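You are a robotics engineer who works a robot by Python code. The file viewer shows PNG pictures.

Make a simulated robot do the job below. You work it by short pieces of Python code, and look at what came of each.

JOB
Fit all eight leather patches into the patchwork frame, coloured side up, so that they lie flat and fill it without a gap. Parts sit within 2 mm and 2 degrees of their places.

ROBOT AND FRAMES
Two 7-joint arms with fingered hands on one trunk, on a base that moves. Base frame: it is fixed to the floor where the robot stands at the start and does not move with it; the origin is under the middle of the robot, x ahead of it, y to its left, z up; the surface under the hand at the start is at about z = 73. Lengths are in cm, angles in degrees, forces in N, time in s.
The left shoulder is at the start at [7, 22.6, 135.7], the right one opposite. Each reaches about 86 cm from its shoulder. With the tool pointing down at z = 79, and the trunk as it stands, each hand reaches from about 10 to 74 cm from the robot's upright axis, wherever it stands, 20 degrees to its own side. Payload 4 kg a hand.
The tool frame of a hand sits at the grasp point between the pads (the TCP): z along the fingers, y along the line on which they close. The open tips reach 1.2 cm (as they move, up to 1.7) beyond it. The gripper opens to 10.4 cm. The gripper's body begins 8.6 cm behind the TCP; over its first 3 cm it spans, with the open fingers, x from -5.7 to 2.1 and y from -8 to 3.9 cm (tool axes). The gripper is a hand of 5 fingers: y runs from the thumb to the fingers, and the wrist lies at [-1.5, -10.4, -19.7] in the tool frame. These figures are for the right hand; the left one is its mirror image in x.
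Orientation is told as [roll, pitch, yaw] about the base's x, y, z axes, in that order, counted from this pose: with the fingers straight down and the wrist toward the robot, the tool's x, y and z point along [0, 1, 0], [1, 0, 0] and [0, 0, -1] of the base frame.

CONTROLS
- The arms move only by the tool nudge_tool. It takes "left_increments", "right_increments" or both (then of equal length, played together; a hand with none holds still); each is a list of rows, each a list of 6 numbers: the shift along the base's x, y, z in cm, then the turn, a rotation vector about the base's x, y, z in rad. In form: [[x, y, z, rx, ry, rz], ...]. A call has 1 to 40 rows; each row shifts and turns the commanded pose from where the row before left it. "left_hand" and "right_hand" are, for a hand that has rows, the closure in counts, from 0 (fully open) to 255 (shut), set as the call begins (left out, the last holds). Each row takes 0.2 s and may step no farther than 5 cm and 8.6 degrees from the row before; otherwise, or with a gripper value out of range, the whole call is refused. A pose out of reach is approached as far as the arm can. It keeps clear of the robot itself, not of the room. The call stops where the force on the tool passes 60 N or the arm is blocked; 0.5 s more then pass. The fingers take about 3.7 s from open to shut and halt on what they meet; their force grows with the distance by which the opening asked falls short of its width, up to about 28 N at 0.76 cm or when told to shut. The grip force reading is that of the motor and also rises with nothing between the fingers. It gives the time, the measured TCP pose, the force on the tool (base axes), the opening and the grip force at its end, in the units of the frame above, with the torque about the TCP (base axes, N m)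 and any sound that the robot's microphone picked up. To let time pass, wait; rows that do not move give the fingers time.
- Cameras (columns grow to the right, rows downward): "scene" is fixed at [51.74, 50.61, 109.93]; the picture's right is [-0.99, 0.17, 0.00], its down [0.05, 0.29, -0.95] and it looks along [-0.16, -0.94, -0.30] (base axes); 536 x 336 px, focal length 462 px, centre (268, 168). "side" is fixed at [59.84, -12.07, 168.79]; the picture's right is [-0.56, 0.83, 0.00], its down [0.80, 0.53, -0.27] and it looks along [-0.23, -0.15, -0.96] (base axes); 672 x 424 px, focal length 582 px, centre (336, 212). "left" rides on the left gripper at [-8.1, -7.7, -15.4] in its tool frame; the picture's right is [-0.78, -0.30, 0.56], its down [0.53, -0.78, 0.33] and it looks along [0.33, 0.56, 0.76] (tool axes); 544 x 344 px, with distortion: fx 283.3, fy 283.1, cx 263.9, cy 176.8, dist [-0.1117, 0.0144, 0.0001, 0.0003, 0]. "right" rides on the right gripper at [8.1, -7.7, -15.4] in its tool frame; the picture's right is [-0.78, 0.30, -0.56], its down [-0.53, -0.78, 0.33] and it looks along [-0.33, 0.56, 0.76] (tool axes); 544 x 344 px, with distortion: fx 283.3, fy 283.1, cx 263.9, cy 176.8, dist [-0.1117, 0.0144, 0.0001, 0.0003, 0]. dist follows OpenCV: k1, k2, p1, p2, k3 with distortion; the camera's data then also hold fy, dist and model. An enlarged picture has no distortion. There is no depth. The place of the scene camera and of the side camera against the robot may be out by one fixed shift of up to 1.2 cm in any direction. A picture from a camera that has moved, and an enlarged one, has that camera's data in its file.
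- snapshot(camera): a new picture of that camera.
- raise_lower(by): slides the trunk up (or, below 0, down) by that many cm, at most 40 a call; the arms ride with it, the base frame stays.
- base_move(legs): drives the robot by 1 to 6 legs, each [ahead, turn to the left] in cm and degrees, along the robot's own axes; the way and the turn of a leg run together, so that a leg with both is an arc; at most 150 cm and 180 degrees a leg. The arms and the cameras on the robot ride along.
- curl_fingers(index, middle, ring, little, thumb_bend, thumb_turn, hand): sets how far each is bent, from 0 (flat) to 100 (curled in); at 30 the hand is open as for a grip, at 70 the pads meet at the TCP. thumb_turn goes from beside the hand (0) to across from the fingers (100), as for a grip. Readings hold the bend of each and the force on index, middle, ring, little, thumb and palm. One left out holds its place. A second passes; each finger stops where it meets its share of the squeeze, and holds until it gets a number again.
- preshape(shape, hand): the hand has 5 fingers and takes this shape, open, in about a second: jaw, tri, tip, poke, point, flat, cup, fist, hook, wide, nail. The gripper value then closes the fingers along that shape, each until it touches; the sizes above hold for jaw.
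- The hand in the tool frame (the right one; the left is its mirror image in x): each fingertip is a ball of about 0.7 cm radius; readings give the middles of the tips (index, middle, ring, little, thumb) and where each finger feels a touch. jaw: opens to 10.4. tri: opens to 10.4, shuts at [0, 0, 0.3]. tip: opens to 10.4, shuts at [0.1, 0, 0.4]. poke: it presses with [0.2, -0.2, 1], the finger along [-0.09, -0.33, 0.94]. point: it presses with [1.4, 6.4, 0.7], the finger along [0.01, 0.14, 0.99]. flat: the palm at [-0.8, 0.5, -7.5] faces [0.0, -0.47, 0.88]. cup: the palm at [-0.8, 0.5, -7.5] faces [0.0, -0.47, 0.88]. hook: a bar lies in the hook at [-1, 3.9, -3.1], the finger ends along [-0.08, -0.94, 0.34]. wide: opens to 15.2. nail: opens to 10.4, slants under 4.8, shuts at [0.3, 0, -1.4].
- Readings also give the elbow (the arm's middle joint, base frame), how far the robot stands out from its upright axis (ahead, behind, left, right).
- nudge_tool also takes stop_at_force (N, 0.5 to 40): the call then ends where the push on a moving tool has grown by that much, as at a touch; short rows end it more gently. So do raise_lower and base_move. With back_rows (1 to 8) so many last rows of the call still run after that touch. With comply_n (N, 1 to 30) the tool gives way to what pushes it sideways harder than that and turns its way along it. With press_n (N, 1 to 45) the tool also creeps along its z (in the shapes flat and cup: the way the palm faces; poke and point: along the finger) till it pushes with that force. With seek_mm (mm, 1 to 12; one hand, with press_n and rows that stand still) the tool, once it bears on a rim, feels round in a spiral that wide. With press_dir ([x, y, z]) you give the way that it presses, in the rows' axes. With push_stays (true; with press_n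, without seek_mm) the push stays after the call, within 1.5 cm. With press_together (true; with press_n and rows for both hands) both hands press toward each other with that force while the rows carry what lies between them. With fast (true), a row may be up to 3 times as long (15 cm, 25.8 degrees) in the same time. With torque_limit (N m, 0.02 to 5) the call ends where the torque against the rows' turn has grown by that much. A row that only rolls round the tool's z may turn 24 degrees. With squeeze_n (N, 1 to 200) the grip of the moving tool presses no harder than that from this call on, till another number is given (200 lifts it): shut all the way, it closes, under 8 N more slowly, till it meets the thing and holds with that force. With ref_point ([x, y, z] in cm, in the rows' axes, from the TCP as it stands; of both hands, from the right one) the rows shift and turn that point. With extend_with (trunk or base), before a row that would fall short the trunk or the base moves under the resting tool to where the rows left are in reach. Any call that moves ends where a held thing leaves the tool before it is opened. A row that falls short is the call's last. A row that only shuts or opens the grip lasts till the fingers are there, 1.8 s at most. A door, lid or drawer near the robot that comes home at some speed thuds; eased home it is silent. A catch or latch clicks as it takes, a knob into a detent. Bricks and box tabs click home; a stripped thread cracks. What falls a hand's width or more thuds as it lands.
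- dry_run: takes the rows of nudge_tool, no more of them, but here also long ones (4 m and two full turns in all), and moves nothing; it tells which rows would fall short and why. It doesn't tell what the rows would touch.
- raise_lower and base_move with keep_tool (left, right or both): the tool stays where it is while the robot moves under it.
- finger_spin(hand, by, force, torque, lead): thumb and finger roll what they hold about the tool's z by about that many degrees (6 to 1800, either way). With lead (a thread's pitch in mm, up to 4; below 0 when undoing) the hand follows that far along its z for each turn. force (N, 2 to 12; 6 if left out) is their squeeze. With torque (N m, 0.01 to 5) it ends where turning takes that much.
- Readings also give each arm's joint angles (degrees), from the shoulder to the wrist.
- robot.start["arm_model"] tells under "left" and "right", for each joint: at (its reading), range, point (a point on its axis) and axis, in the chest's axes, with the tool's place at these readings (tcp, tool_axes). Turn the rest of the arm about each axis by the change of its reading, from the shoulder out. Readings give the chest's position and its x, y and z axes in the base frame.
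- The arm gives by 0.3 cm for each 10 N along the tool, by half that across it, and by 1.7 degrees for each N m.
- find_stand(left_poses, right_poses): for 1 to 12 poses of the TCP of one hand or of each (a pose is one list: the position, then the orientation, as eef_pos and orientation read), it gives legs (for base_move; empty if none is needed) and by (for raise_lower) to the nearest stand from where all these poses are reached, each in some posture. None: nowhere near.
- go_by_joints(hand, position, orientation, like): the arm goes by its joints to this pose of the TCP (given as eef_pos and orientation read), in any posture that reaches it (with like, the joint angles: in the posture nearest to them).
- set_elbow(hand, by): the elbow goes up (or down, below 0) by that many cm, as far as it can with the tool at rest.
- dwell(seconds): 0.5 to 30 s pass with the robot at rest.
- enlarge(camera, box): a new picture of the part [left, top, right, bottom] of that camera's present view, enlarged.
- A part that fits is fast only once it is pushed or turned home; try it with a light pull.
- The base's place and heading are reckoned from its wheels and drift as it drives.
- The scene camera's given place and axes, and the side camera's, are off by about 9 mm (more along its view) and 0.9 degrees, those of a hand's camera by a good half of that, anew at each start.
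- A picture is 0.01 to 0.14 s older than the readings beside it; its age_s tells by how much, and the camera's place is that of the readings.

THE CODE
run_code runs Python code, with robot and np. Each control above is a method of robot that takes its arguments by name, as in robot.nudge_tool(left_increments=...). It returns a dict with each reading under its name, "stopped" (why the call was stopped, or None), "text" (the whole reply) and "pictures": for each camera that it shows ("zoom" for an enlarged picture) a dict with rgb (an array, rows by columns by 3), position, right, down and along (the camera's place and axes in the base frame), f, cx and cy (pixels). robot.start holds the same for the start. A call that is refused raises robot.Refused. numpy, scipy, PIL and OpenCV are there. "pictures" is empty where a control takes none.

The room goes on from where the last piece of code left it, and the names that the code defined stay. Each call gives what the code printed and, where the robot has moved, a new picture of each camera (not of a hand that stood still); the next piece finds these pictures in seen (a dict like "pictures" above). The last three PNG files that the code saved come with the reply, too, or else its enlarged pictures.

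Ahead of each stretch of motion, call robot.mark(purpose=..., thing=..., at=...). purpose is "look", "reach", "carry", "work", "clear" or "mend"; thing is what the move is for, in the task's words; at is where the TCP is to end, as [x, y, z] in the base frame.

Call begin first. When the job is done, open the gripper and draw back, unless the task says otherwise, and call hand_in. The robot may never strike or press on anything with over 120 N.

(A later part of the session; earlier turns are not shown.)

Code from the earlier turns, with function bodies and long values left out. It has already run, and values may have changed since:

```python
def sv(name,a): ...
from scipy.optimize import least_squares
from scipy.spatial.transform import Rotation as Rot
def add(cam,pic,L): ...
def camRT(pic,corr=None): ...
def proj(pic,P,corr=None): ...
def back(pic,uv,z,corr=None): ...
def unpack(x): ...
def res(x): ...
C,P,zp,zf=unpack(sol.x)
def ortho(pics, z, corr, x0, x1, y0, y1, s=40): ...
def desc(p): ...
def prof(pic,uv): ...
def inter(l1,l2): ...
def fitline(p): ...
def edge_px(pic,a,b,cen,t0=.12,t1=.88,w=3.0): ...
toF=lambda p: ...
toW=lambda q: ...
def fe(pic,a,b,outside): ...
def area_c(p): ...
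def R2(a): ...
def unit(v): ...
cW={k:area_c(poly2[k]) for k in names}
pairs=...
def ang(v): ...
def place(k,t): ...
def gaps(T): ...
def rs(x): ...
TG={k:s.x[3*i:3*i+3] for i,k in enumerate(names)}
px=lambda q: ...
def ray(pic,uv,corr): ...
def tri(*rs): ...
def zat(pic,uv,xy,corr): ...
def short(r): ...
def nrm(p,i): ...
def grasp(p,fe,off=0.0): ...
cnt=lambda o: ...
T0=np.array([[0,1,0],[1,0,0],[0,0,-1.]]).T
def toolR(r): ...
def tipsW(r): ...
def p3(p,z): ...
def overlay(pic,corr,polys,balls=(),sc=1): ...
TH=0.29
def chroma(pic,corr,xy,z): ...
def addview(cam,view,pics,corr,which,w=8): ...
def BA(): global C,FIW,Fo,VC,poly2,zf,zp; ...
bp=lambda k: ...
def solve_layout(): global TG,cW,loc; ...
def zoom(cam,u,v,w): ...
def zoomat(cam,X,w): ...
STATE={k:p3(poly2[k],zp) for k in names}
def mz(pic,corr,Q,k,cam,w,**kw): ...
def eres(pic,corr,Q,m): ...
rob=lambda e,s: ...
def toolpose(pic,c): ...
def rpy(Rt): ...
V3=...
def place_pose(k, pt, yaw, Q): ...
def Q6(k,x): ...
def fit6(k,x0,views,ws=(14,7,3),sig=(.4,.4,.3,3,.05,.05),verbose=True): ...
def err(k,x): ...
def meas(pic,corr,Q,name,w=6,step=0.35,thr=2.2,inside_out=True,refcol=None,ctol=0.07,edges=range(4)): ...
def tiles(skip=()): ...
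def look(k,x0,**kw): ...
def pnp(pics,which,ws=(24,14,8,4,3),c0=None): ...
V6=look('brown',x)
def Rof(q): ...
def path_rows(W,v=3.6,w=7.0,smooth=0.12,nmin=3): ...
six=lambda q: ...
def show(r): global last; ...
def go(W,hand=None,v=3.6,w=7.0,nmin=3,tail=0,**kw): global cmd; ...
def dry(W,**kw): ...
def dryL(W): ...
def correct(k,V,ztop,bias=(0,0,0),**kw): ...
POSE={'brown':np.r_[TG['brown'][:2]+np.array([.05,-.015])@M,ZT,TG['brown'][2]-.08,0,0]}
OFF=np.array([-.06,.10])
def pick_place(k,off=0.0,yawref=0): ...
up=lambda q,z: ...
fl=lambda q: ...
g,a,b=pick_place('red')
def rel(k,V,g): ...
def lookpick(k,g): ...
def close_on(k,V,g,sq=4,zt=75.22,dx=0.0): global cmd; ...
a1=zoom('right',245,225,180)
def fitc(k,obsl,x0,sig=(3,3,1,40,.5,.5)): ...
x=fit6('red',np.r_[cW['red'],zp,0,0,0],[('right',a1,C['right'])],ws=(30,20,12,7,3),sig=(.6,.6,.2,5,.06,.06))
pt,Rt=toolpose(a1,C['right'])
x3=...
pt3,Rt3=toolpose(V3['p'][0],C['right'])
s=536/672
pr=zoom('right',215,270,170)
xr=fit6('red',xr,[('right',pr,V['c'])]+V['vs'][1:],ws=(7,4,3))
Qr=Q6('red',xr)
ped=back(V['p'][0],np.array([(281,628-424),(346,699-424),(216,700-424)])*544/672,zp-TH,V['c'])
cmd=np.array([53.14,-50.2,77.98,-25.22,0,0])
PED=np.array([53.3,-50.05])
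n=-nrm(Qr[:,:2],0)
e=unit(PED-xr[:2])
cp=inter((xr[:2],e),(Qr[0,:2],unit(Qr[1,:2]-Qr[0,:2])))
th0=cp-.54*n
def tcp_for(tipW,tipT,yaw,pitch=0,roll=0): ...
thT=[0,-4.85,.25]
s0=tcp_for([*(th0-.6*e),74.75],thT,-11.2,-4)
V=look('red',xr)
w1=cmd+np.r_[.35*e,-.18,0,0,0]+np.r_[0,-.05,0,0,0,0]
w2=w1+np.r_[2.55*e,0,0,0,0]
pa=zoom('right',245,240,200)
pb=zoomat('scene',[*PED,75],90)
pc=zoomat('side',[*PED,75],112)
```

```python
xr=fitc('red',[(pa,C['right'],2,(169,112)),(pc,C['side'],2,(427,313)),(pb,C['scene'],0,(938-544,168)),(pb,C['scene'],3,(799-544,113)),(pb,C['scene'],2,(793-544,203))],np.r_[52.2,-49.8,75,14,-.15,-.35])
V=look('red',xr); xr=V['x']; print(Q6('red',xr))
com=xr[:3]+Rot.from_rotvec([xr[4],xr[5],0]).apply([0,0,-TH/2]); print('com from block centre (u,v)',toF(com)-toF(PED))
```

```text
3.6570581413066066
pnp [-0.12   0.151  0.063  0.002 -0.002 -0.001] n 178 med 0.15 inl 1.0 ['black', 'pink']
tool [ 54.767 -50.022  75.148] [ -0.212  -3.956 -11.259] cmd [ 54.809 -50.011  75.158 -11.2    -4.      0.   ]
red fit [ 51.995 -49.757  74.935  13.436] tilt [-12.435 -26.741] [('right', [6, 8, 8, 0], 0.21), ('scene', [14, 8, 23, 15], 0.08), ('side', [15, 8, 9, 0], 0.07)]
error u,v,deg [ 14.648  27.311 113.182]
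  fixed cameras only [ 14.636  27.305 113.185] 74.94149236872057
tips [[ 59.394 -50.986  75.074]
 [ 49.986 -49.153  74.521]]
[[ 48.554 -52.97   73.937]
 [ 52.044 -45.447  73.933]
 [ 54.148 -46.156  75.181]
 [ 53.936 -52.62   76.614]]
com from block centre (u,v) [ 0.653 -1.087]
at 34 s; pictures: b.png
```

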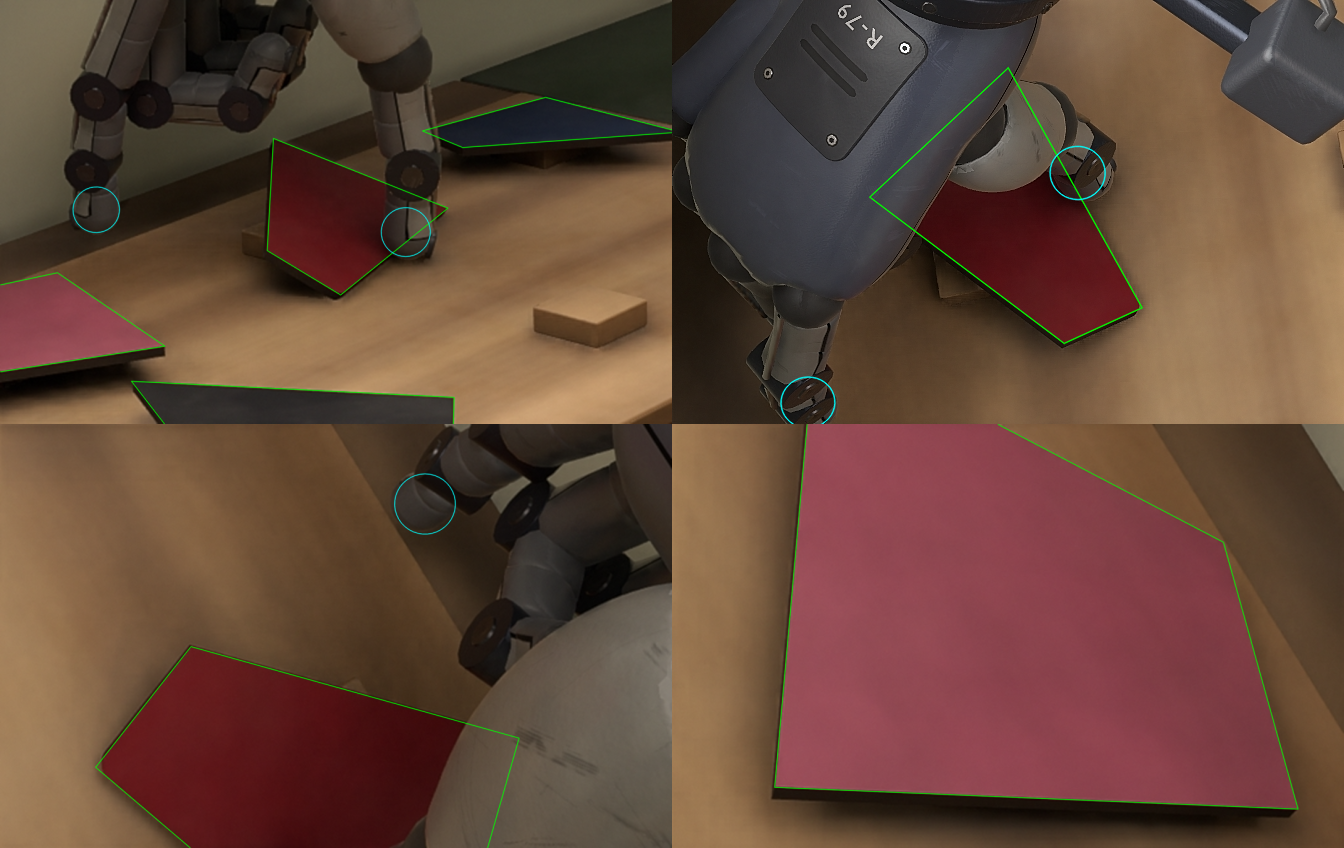

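```python
w1=cmd+np.r_[.2*e,.75,0,0,0]; w2=w1+np.r_[-.7*e,.25,0,1.0,0]
robot.mark(purpose='mend',thing='red leather patch',at=fl(w2))
r=go([w1,w2],v=0.3)
pa=zoom('right',245,240,200); pb=zoomat('scene',[*PED,75],90); pc=zoomat('side',[*PED,75],112)
sv('a.png',np.hstack([pa['rgb'][:336],pb['rgb']])); sv('b.png',pc['rgb'])
```

```text
t 36.9 stopped None cmd [ 54.329 -49.869  76.158 -11.2    -3.      0.   ] | read [54.43, -49.78, 76.17] [-0.4, -2.9, -11.2] F [0.5, -1.1, -0.2] open 8.46 ff [0.0, 0.1, 0.0, 0.0, 0.0, 0.0]
   tips [-0.04, 4.71, 0.4] [-0.08, -4.89, 0.29] q [23.4, 43.9, -44.3, 47.6, 51.2, -16.1, 14.2] elbow [18.03, -44.24, 113.67] chest [0.08, 0.07, 135.7] []
at 37 s; pictures: scene, right, side, a.png, b.png
```

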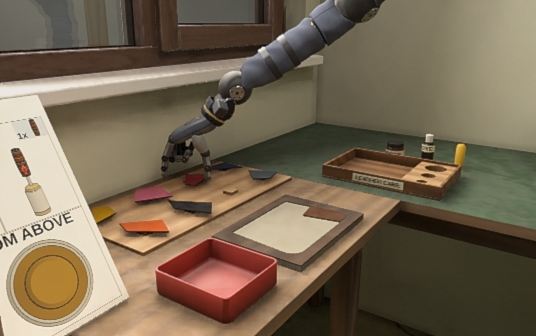

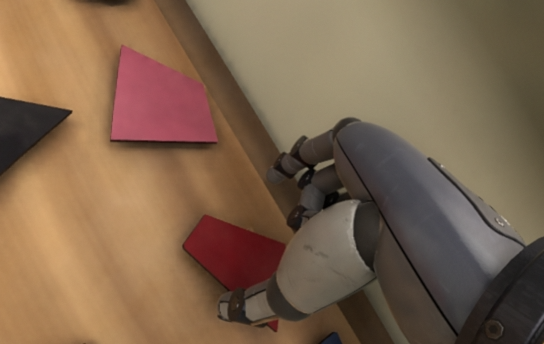

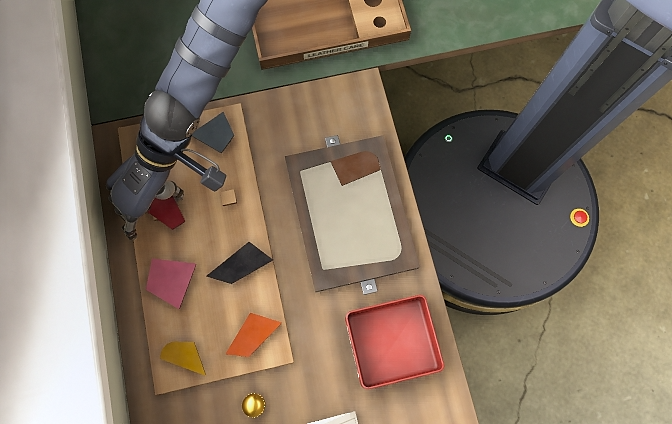

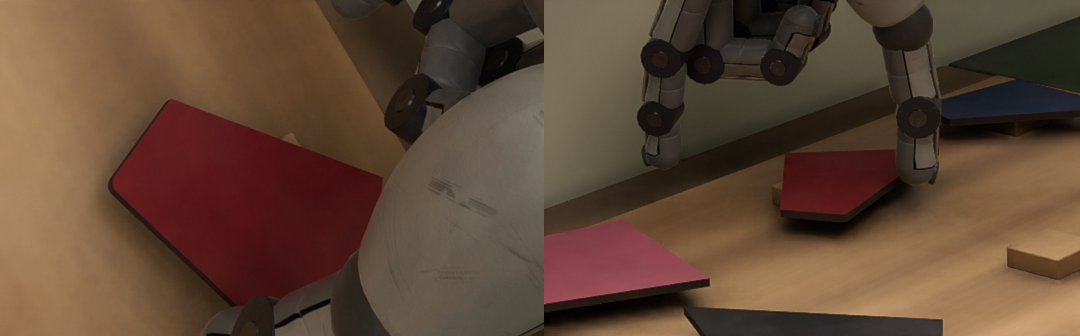

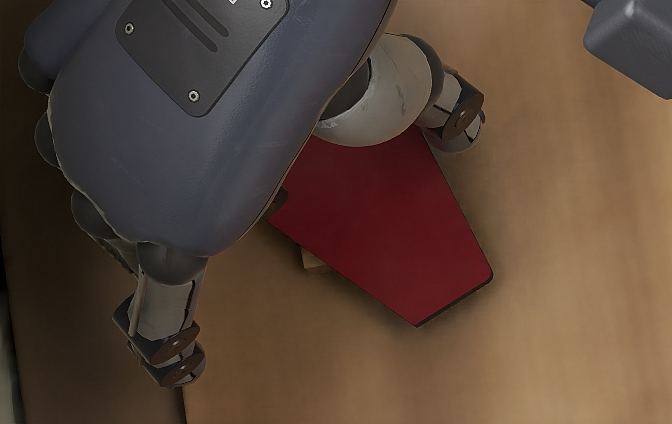

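```python
xr=fitc('red',[(pa,C['right'],2,(169,100)),(pa,C['right'],3,(383,179)),(pc,C['side'],2,(415,325)),(pb,C['scene'],3,(786-544,153)),(pb,C['scene'],2,(781-544,211))],np.r_[52.2,-49.8,74.8,14,0,0])
V=look('red',xr); xr=V['x']; print(Q6('red',xr),toF(xr)-toF(PED))
g=grasp(Q6('red',xr)[:,:2],2); print(g)
```

```text
1.6500525533391937
pnp [-0.084  0.044 -0.026  0.002 -0.002 -0.   ] n 198 med 0.12 inl 1.0 ['black', 'pink']
tool [ 54.364 -49.843  76.054] [ -0.359  -2.953 -11.216] cmd [ 54.329 -49.869  76.158 -11.2    -3.      0.   ]
red fit [ 52.278 -49.898  74.81   11.391] tilt [-0.051  0.056] [('right', [9, 8, 9, 2], 0.09), ('scene', [17, 8, 25, 16], 0.08), ('side', [19, 8, 10, 0], 0.31)]
error u,v,deg [ 14.559  27.614 111.137]
  fixed cameras only [ 14.561  27.618 111.124] 74.8096355328086
tips [[ 58.99  -50.804  75.898]
 [ 49.573 -48.977  75.513]]
[[ 48.49  -52.867  74.817]
 [ 52.245 -45.473  74.807]
 [ 54.615 -46.406  74.805]
 [ 54.509 -53.03   74.811]] [ 0.586 -0.852]
{'mid': array([ 52.401, -49.929]), 'yaw': np.float64(-13.919058355835759), 'w': np.float64(4.4272677120725765), 'mf': (np.float64(4.055339777314419), np.float64(2.568786381085676)), 'mt': (np.float64(3.8926661424541695), np.float64(4.400284444934))}
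at 37 s; pictures: b.png
```

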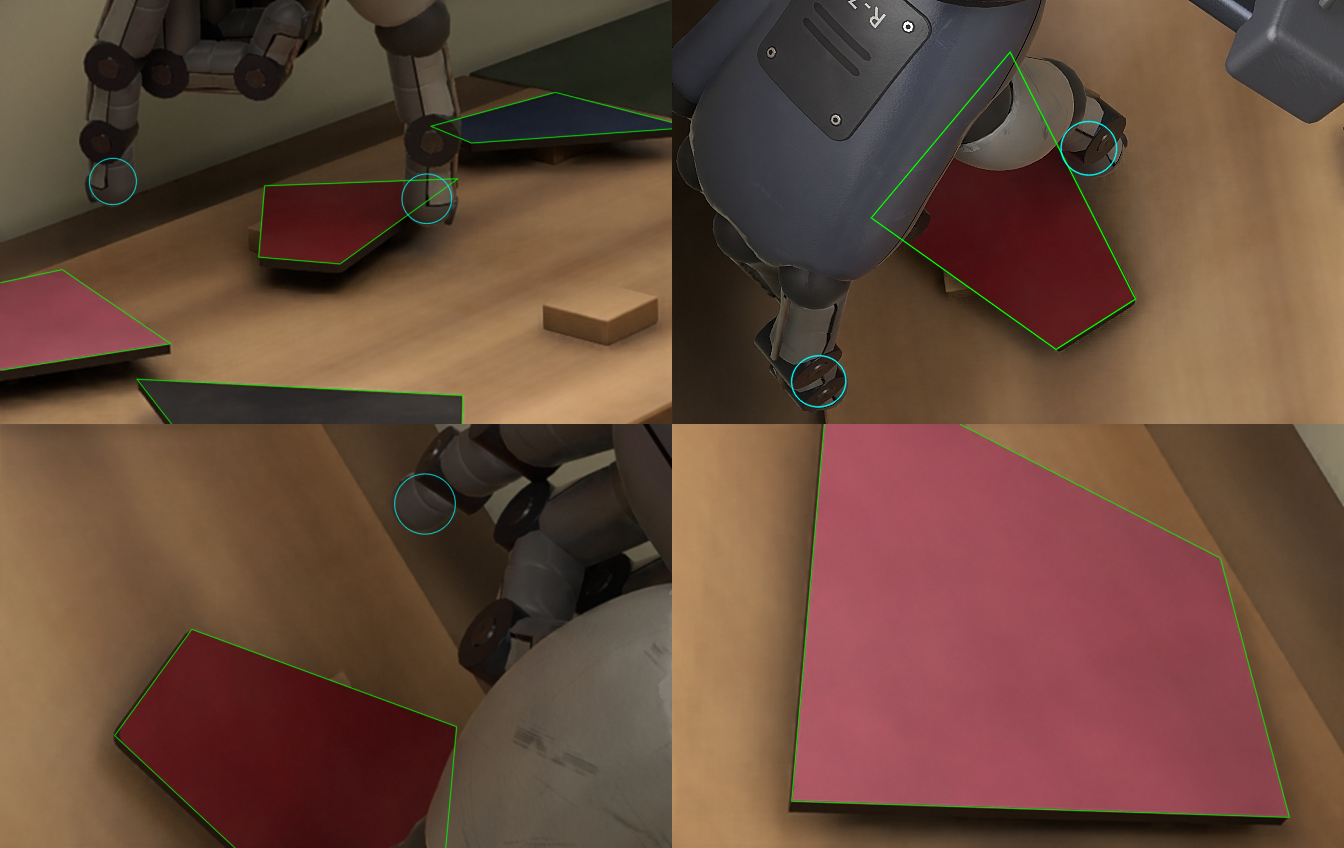

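```python
STATE['red']=Q6('red',xr)
yv=np.array([np.cos(np.radians(g['yaw'])),np.sin(np.radians(g['yaw']))])
t=np.r_[g['mid']+1.0*yv-(V['pt'][:2]-cmd[:2]),75.06,g['yaw'],-1.4,0.25]
robot.mark(purpose='mend',thing='red leather patch',at=fl(t))
r=go([t],v=1.0,hand=cnt(7.2))
V=lookpick('red',g); print(V['tw'][[0,4]])
sv('a.png',overlay(V['sc'],C['scene'],[],[(V['tw'][0],.7),(V['tw'][4],.75)],2))
```

```text
t 38.4 stopped None cmd [ 53.337 -50.195  75.06  -13.919  -1.4     0.25 ] | read [53.32, -50.14, 75.2] [-0.1, -1.8, -13.9] F [-0.9, -1.0, 0.0] open 7.34 ff [0.1, 0.0, 0.0, 0.1, 0.0, 0.0]
   tips [0.06, 4.32, 0.47] [0.01, -4.4, 0.27] q [22.3, 43.1, -42.5, 46.8, 48.4, -17.1, 17.5] elbow [18.2, -43.99, 112.88] chest [0.06, 0.07, 135.7] []
pnp [-0.084  0.01   0.03   0.002 -0.002 -0.002] n 291 med 0.17 inl 0.95 ['black', 'navy', 'pink', 'red']
tool [ 53.389 -50.211  75.152] [ -0.006  -1.763 -13.865] -cmd [ 0.053 -0.016  0.092]
grip mid in tool x,y 0.03702745902394303 -1.0263071274432942 z 75.15221106861019 yaw err 0.054544922159340814
[[ 57.61  -51.191  74.815]
 [ 49.13  -49.149  74.747]]
at 38 s; pictures: scene, right, side, b.png, a.png
```

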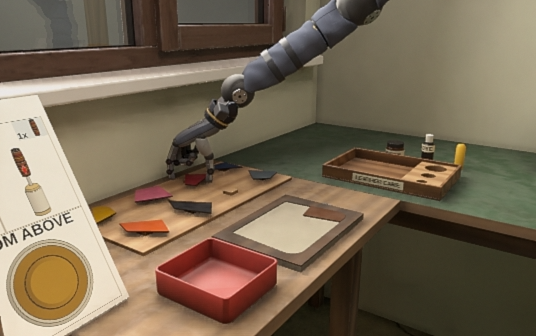

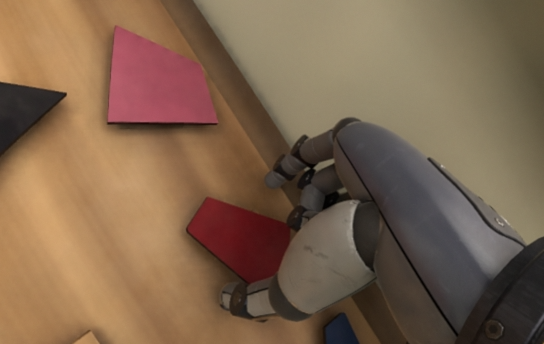

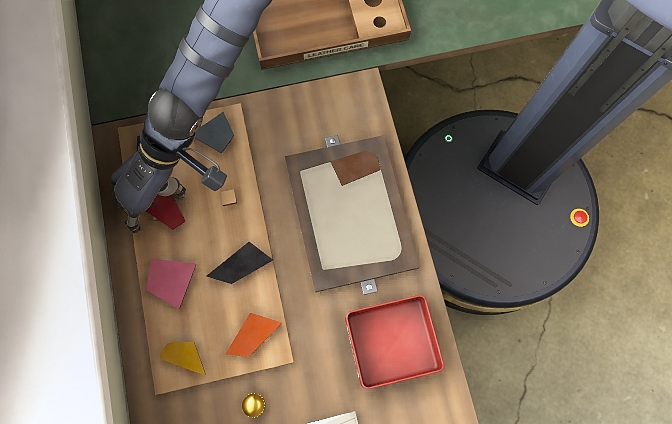

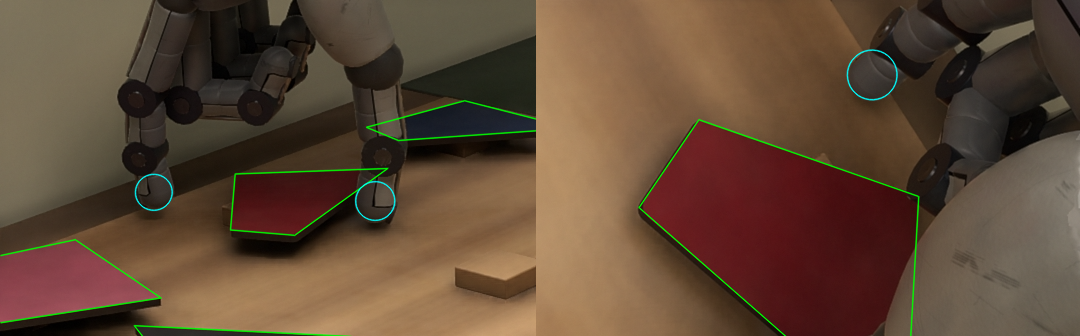

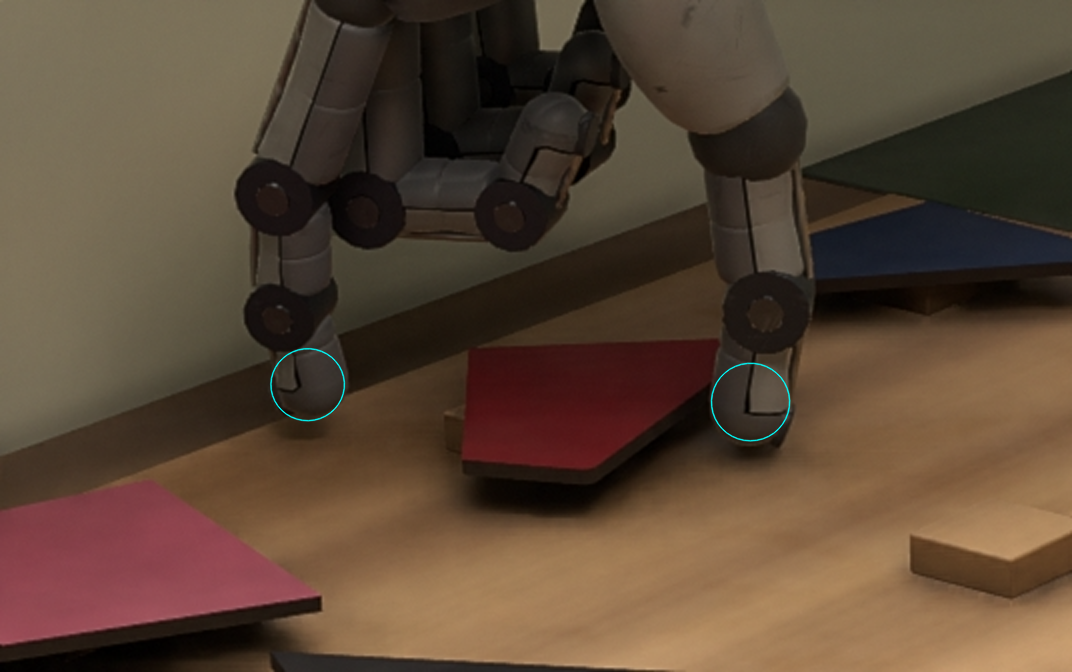

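```python
dd=np.array([0,0,-.14])
r=robot.nudge_tool(right_increments=[[*map(float,dd),0.,0.,0.]]+[[0.]*6]*9,right_hand=255,squeeze_n=3); cmd=cmd+np.r_[dd,0,0,0]; show(r)
V=look('red',xr+np.r_[.85*yv,0,0,0,0],ws=(25,14,7,3),sig=(.5,.5,.2,6,.05,.05))
print((Q6('red',V['x'])-V['pt'])@V['Rt'])
```

```text
t 40.6 stopped None cmd [ 53.337 -50.195  74.92  -13.919  -1.4     0.25 ] | read [53.34, -50.23, 75.2] [-0.1, -1.8, -13.9] F [-0.7, 0.3, 1.9] open 3.55 ff [3.3, 0.0, 0.1, 0.0, 4.5, 0.0]
   tips [-0.04, 2.09, 0.43] [-0.01, -3.43, 0.21] q [22.3, 43.0, -42.7, 46.4, 48.7, -16.9, 17.2] elbow [17.75, -43.94, 113.27] chest [0.05, 0.07, 135.78] [('right_mean force', [-0.72, -0.09, 1.1]), ('right_touch', [[-0.16, 1.57, 0.49], None, None, None, [-0.02, -3.11, 0.65]])]
pnp [ 0.026  0.075  0.07  -0.    -0.001 -0.002] n 180 med 0.16 inl 1.0 ['black', 'pink']
tool [ 53.305 -50.182  75.009] [  0.005  -1.687 -13.846] cmd [ 53.337 -50.195  74.92  -13.919  -1.4     0.25 ]
red fit [ 52.525 -50.057  74.816  12.419] tilt [-0.109 -0.037] [('right', [15, 8, 9, 3], 0.07), ('scene', [15, 8, 18, 17], 0.1), ('side', [17, 8, 8, 0], 0.21)]
error u,v,deg [ 14.506  27.904 112.165]
  fixed cameras only [ 14.507  27.903 112.165] 74.81655814954003
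tips [[ 55.336 -50.724  74.641]
 [ 49.98  -49.373  74.698]]
[[-3.907 -3.689  0.08 ]
 [ 4.203 -1.959  0.144]
 [ 3.909  0.57   0.215]
 [-2.519  2.167  0.249]]
at 41 s; pictures: scene, right, side, b.png
```

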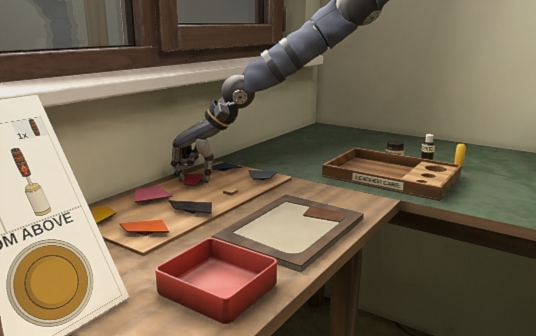

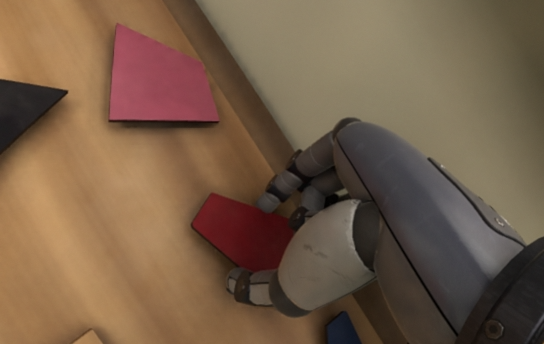

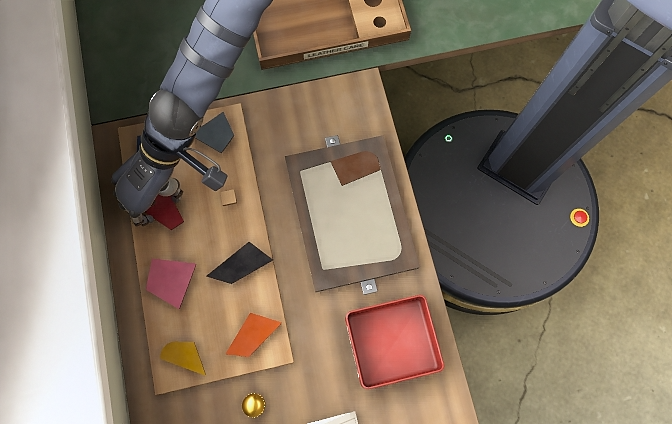

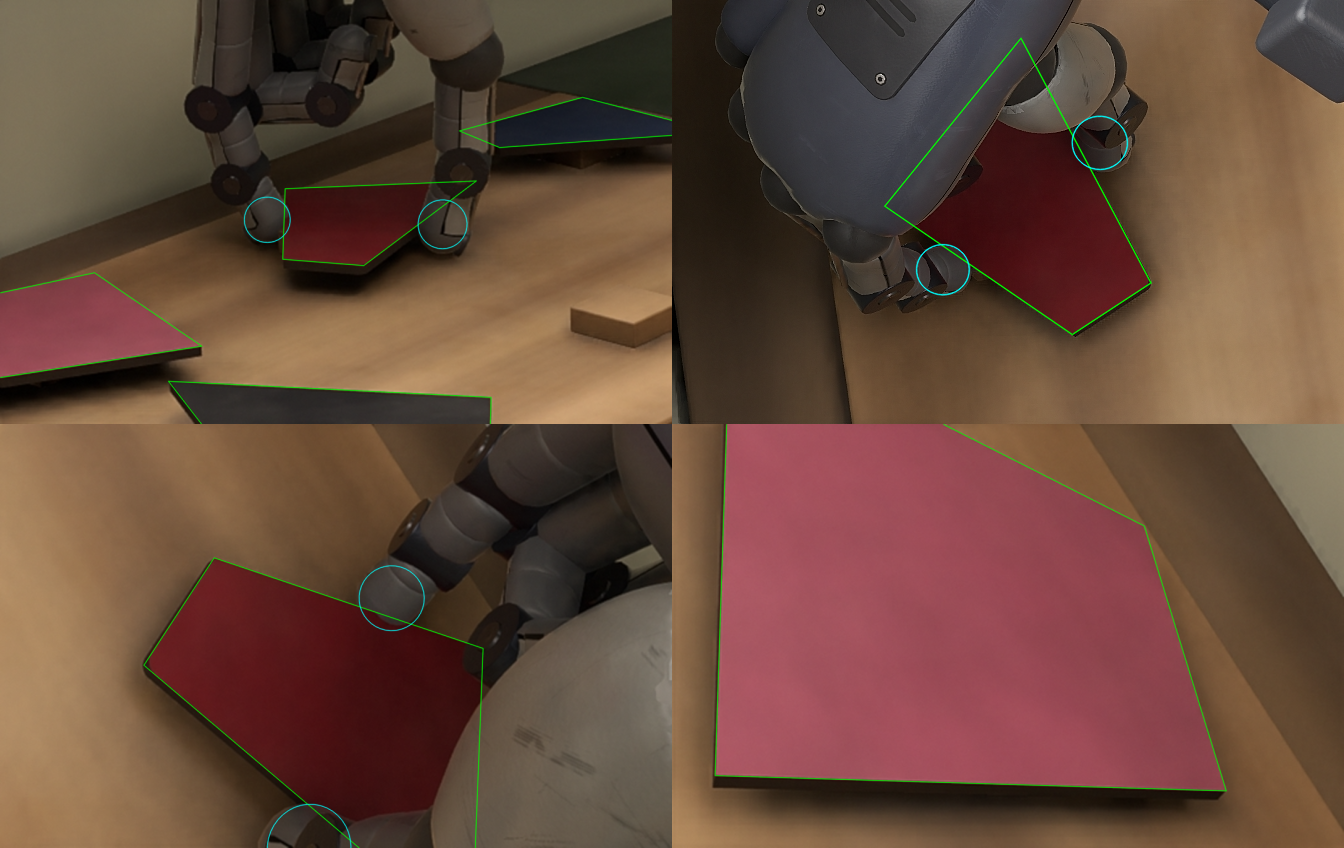

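```python
robot.mark(purpose='carry',thing='red leather patch',at=fl(b))
r=go([cmd+[0,0,.6,0,0,0]],v=1.0,tail=2)
V=look('red',V['x']+np.r_[0,0,.55,0,0,0],ws=(25,14,7,3),sig=(.5,.5,.2,6,.05,.05))
print((Q6('red',V['x'])-V['pt'])@V['Rt'])
```

```text
t 42.1 stopped None cmd [ 53.337 -50.195  75.52  -13.919  -1.4     0.25 ] | read [53.35, -50.16, 75.69] [-0.1, -1.8, -13.9] F [1.2, -0.3, -0.9] open 3.58 ff [3.5, 0.0, 0.0, 0.0, 3.5, 0.1]
   tips [-0.04, 2.09, 0.43] [-0.01, -3.43, 0.21] q [21.7, 43.6, -41.7, 48.2, 47.0, -17.9, 18.7] elbow [17.65, -43.9, 113.33] chest [0.08, 0.04, 135.78] [('right_mean force', [-0.05, 0.09, -0.28]), ('right_touch', [[-0.23, 1.61, 0.38], None, None, None, [-0.18, -2.83, 0.35]])]
pnp [ 0.016  0.053  0.036 -0.001 -0.001 -0.001] n 197 med 0.1 inl 1.0 ['black', 'pink']
tool [ 53.358 -50.183  75.509] [ -0.018  -1.753 -13.871] cmd [ 53.337 -50.195  75.52  -13.919  -1.4     0.25 ]
red fit [ 52.595 -50.079  75.336  12.289] tilt [-0.203  0.717] [('right', [15, 8, 10, 1], 0.06), ('scene', [15, 8, 20, 17], 0.08), ('side', [17, 8, 8, 0], 0.18)]
error u,v,deg [ 14.474  27.97  112.035]
  fixed cameras only [ 14.472  27.969 111.99 ] 75.33800760599406
tips [[ 55.389 -50.726  75.143]
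 [ 50.033 -49.373  75.194]]
[[-3.917 -3.672  0.004]
 [ 4.19  -1.929  0.127]
 [ 3.891  0.598  0.231]
 [-2.541  2.184  0.258]]
at 42 s; pictures: scene, right, side, b.png
```

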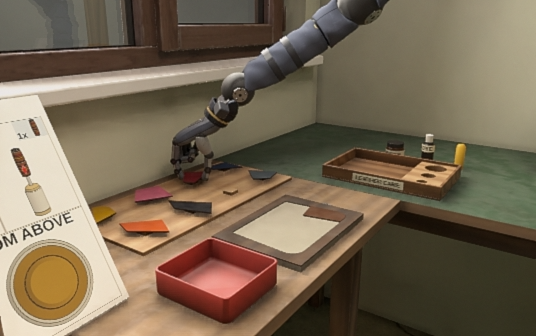

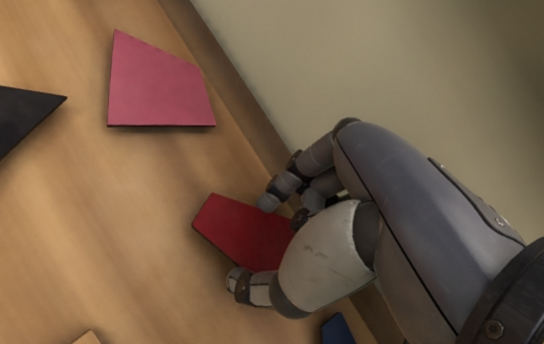

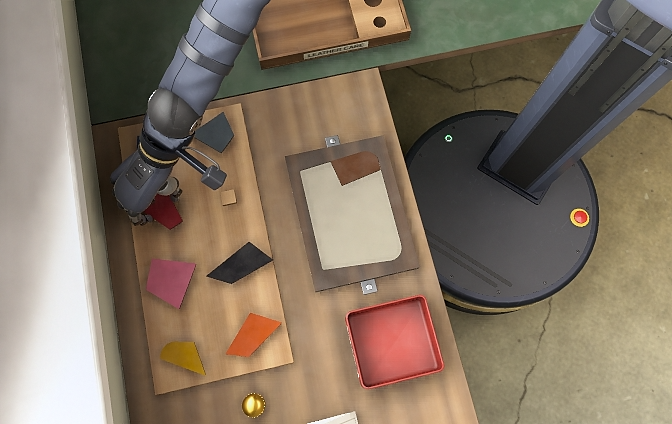

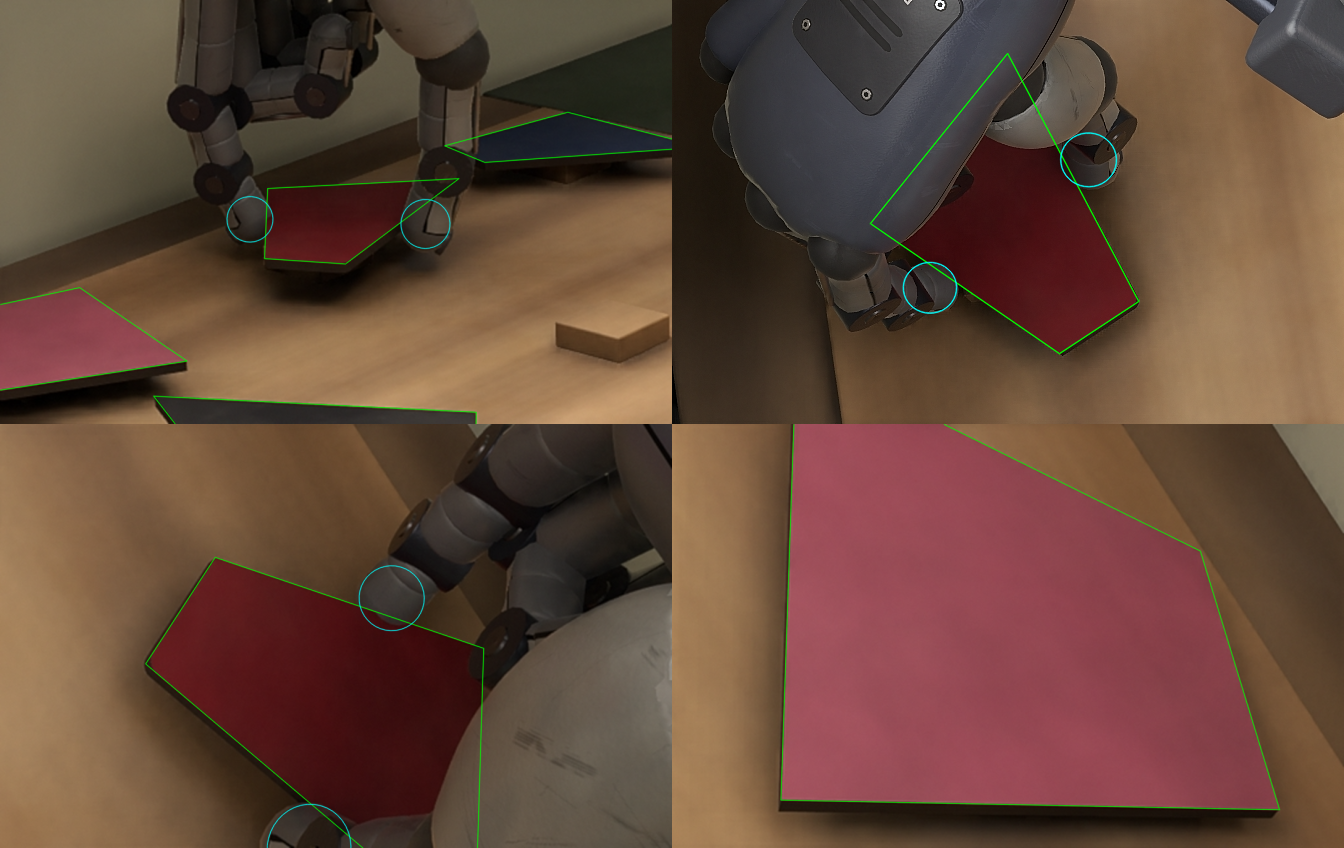

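```python
def place_cmd(k,V,ztop,dpitch=0.0,off=OFF,turn=0):
    x=V['x']; h=V['Rt'].T@(x[:3]-V['pt']); d=-err(k,x)[2]+turn
    q=cmd+np.r_[0,0,0,d,dpitch,0]; Rn=(Rof(q)*Rof(cmd).inv()).as_matrix()@V['Rt']
    q[:3]=np.r_[TG[k][:2]-off,ztop]-Rn@h
    Rp=(Rof(q)*Rof(cmd).inv()*Rot.from_rotvec([x[4],x[5],0])).apply([0,0,1])
    return q,np.r_[TG[k][:2],ztop,TG[k][2],-Rp[1],Rp[0]]
b,x0=place_cmd('red',V,75.75,2.4); print(b,x0)
W=[np.r_[cmd[:2],78,cmd[3:]],np.r_[b[:2],77.8,b[3:]],b]; dr=dry(W); print(dr)
if dr==['every row is in reach']:
    robot.mark(purpose='carry',thing='red leather patch',at=fl(b))
    r=go(W); del STATE['red']
    V=look('red',x0,ws=(25,14,7,3)); print((Q6('red',V['x'])-V['pt'])@V['Rt'])
```

```text
[  41.666  -21.196   75.891 -125.954    1.       0.25 ] [ 41.993 -20.424  75.75  -99.746   0.047  -0.026]
['every row is in reach']
t 47.0 stopped None cmd [  41.666  -21.196   75.891 -125.954    1.       0.25 ] | read [41.75, -21.25, 76.02] [0.0, 1.0, -126.0] F [-0.6, 0.4, 0.0] open 3.58 ff [3.5, 0.0, 0.1, 0.0, 3.4, 0.0]
   tips [-0.04, 2.09, 0.43] [-0.01, -3.43, 0.21] q [15.8, -1.6, -18.2, 62.0, -18.1, -106.6, 142.2] elbow [17.84, -20.91, 104.56] chest [0.08, 0.05, 135.82] [('right_touch', [[-0.15, 1.6, 0.44], None, None, None, [-0.16, -2.8, 0.25]])]
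pnp [ 0.045  0.132  0.067 -0.    -0.004 -0.002] n 333 med 0.25 inl 0.92 ['FI', 'FO', 'black', 'brown']
tool [ 41.48  -21.137  75.934] [  -0.186    0.842 -125.962] cmd [  41.666  -21.196   75.891 -125.954    1.       0.25 ]
red fit [ 41.86  -20.464  75.786 -99.843] tilt [ 2.933 -1.576] [('right', [15, 8, 23, 3], 0.14), ('scene', [20, 8, 17, 21], 0.12), ('side', [9, 8, 11, 0], 0.46)]
error u,v,deg [ 0.12  -0.07  -0.098]
  fixed cameras only [ 0.126 -0.071 -0.165] 75.78623617473212
tips [[ 40.223 -22.799  75.474]
 [ 43.487 -18.353  75.775]]
[[-3.922 -3.671  0.017]
 [ 4.184 -1.922  0.129]
 [ 3.883  0.605  0.236]
 [-2.549  2.185  0.275]]
at 47 s; pictures: scene, right, side, b.png
```

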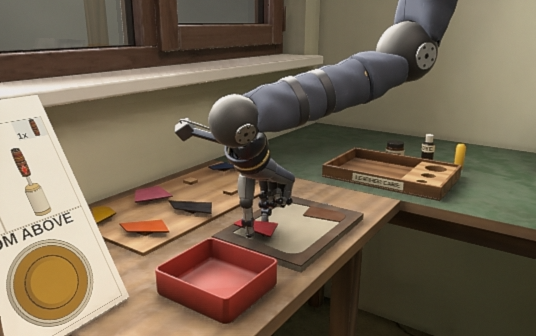

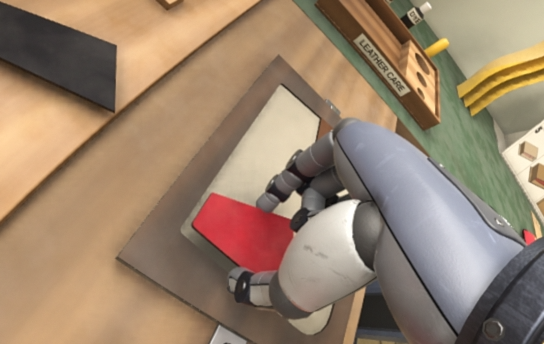

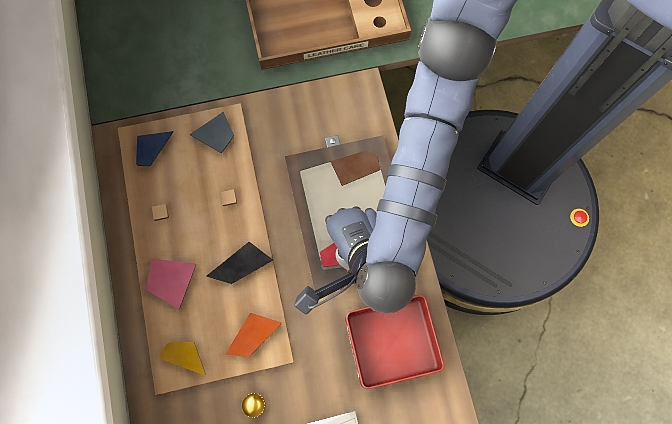

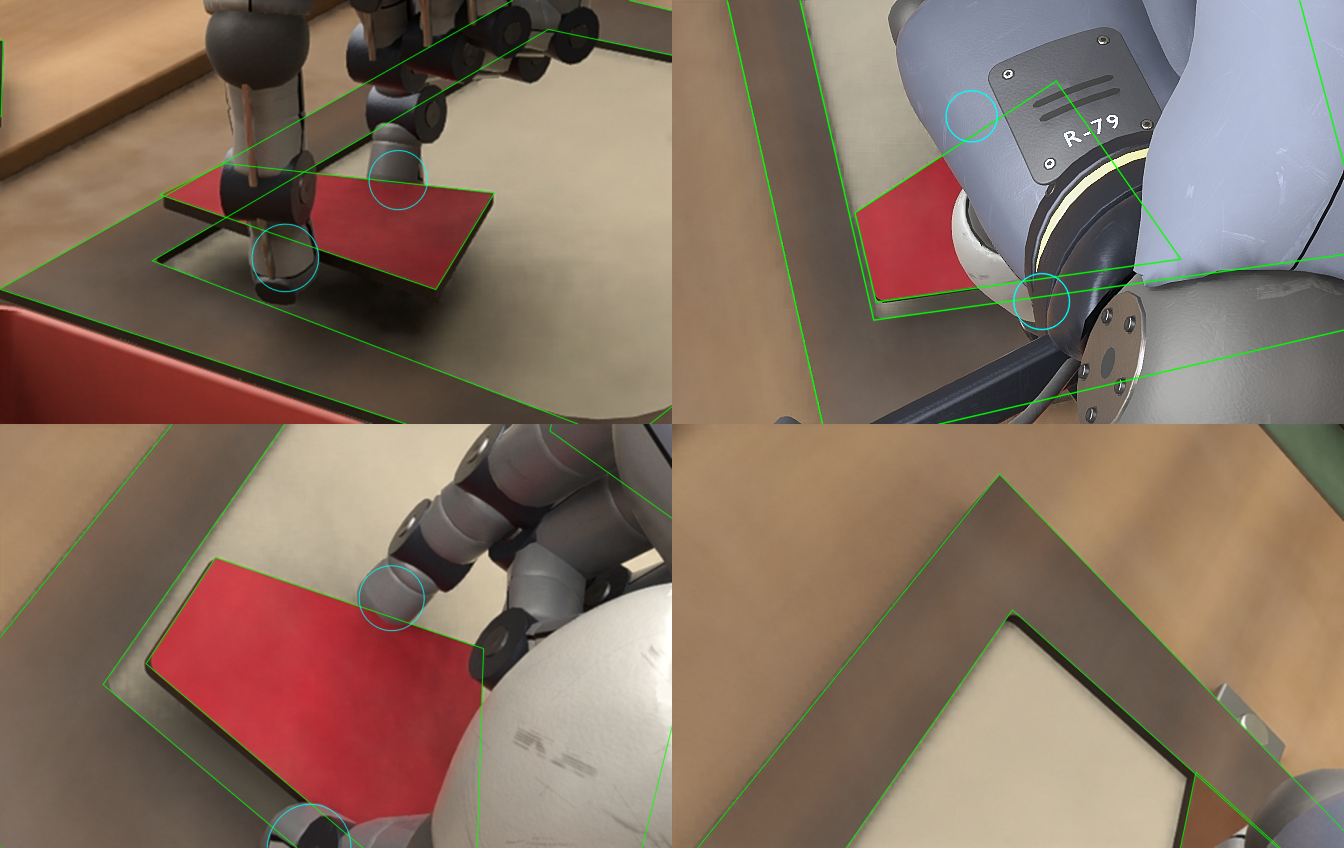

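```python
def clear(k,x):
    T={q:np.r_[p[:2],p[3]] for q,p in POSE.items() if q!=k}; T[k]=np.r_[x[:2],x[3]]
    Q={q:place(q,T[q]) for q in T}; out={}
    for a,i,b,j,g0,g1 in gaps(T):
        if k in(a,b): out[(b if a==k else a)+(str(j) if b=='F' else '')]=(round(float(g0),3),round(float(g1),3))
    print('clearances',out); return out
pairs+=[('orange',3,'black',3),('red',3,'black',2),('navy',0,'pink',3)]
x=correct('red',V,75.25,(.02,-.01,0))
V=look('red',x); clear('red',V['x'])
```

```text
t 48.0 stopped None cmd [  41.779  -21.165   75.354 -125.856    1.       0.25 ] | read [41.72, -21.1, 75.4] [-0.1, 1.0, -126.0] F [-0.1, 0.0, 0.6] open 3.58 ff [3.5, 0.0, 0.0, 0.0, 3.5, 0.1]
   tips [-0.04, 2.09, 0.43] [-0.01, -3.43, 0.21] q [16.3, -1.9, -18.1, 60.2, -18.1, -105.3, 142.6] elbow [17.88, -20.59, 104.58] chest [0.08, 0.06, 135.81] [('right_touch', [[-0.3, 1.62, 0.37], None, None, None, [-0.16, -2.82, 0.33]])]
pnp [ 0.047  0.104  0.148  0.001 -0.003 -0.001] n 314 med 0.27 inl 0.93 ['FI', 'FO', 'black', 'brown']
tool [ 41.553 -21.038  75.336] [  -0.239    0.871 -125.914] cmd [  41.779  -21.165   75.354 -125.856    1.       0.25 ]
red fit [ 41.942 -20.359  75.207 -99.668] tilt [ 3.021 -1.715] [('right', [15, 8, 23, 3], 0.08), ('scene', [20, 8, 16, 21], 0.09), ('side', [9, 8, 10, 0], 0.35)]
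error u,v,deg [-0.013 -0.081  0.077]
  fixed cameras only [-0.014 -0.089 -0.012] 75.21189654055571
tips [[ 40.298 -22.701  74.875]
 [ 43.558 -18.251  75.179]]
clearances {'F3': (0.049, 0.044), 'F0': (0.139, 0.122)}
at 48 s; pictures: scene, right, side, b.png
```

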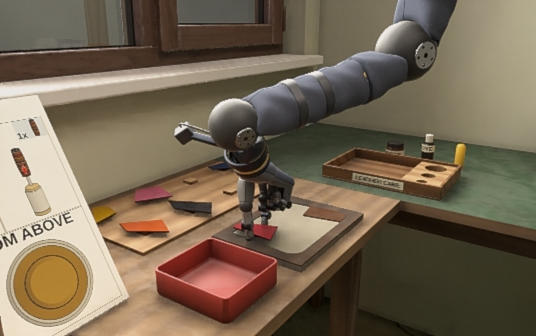

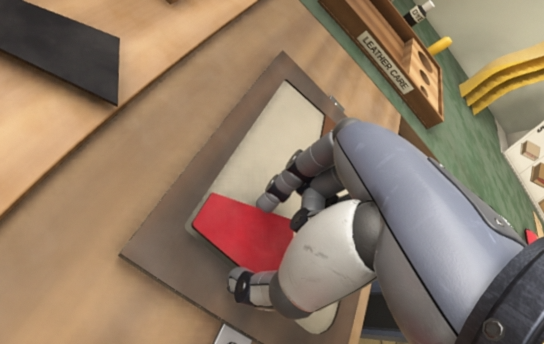

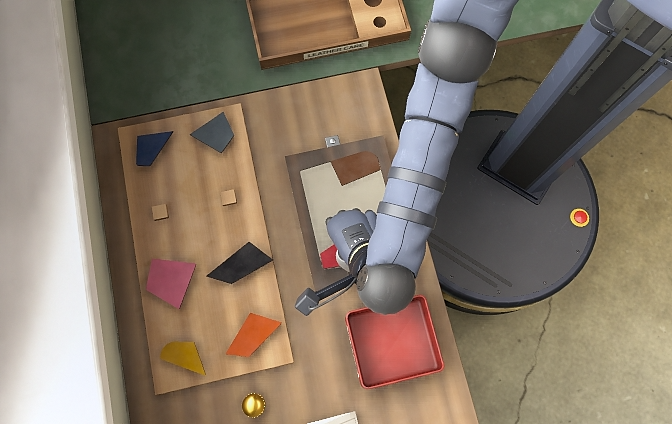

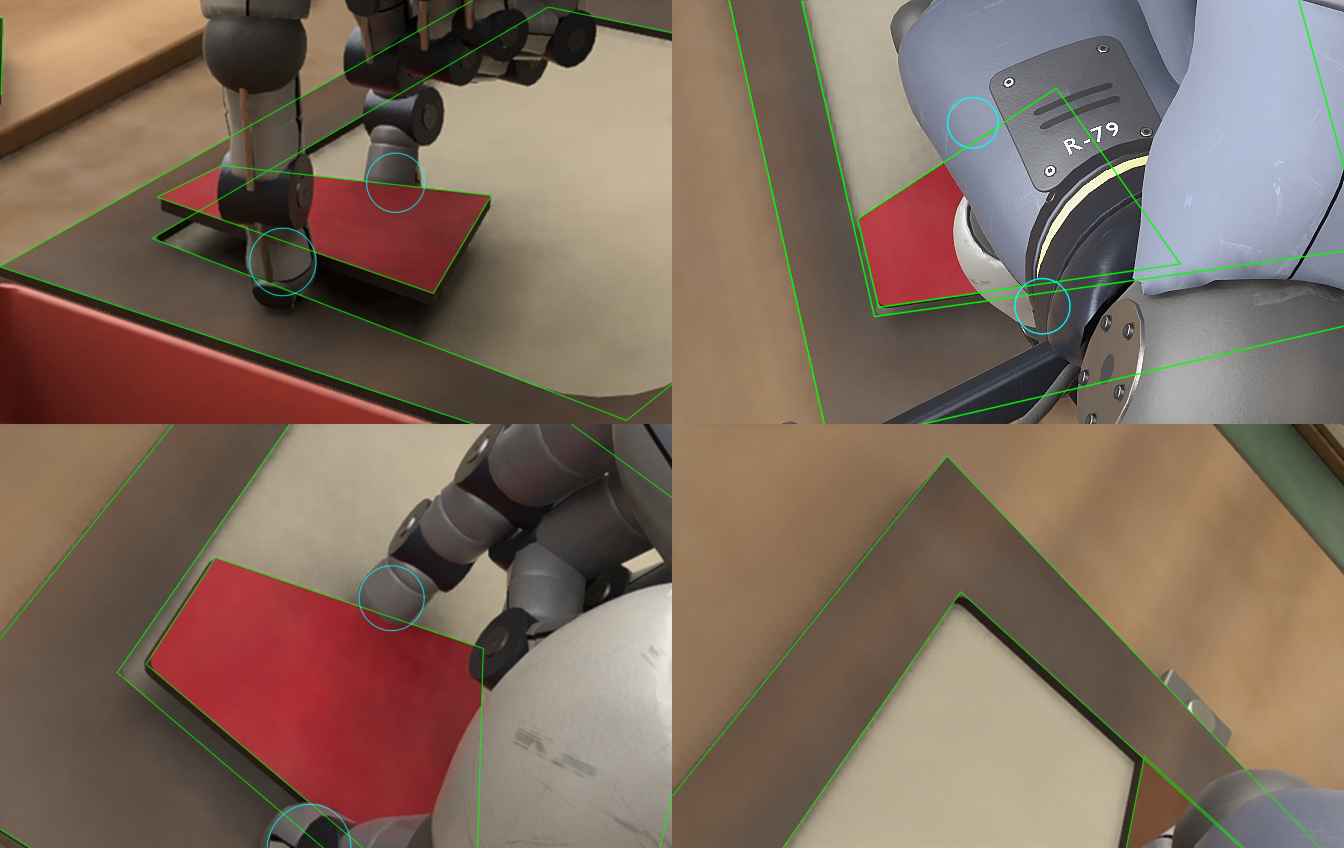

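```python
x=correct('red',V,75.23,(.015,0.0,0.04))
V=look('red',x); cl=clear('red',V['x'])
```

```text
t 48.9 stopped None cmd [  41.819  -21.24    75.377 -125.894    1.       0.25 ] | read [41.71, -21.11, 75.41] [-0.1, 1.0, -125.8] F [0.1, 0.2, -0.3] open 3.58 ff [3.5, 0.0, 0.1, 0.0, 3.6, 0.0]
   tips [-0.04, 2.09, 0.43] [-0.01, -3.43, 0.21] q [16.3, -1.9, -18.1, 60.2, -18.1, -105.4, 142.5] elbow [17.88, -20.59, 104.58] chest [0.09, 0.06, 135.81] [('right_touch', [[-0.19, 1.6, 0.32], None, None, None, [-0.27, -2.69, 0.22]])]
pnp [ 0.056  0.093  0.137  0.001 -0.003 -0.001] n 316 med 0.27 inl 0.92 ['FI', 'FO', 'black', 'brown']
tool [ 41.55  -21.055  75.355] [  -0.248    0.871 -125.903] cmd [  41.819  -21.24    75.377 -125.894    1.       0.25 ]
red fit [ 41.942 -20.374  75.231 -99.681] tilt [ 3.018 -1.689] [('right', [15, 8, 24, 3], 0.06), ('scene', [20, 8, 16, 21], 0.12), ('side', [9, 8, 10, 0], 0.25)]
error u,v,deg [-0.001 -0.071  0.065]
  fixed cameras only [-0.003 -0.076  0.014] 75.23373410285723
tips [[ 40.294 -22.718  74.893]
 [ 43.554 -18.268  75.197]]
clearances {'F3': (0.058, 0.055), 'F0': (0.129, 0.112)}
at 49 s; pictures: scene, side, b.png
```

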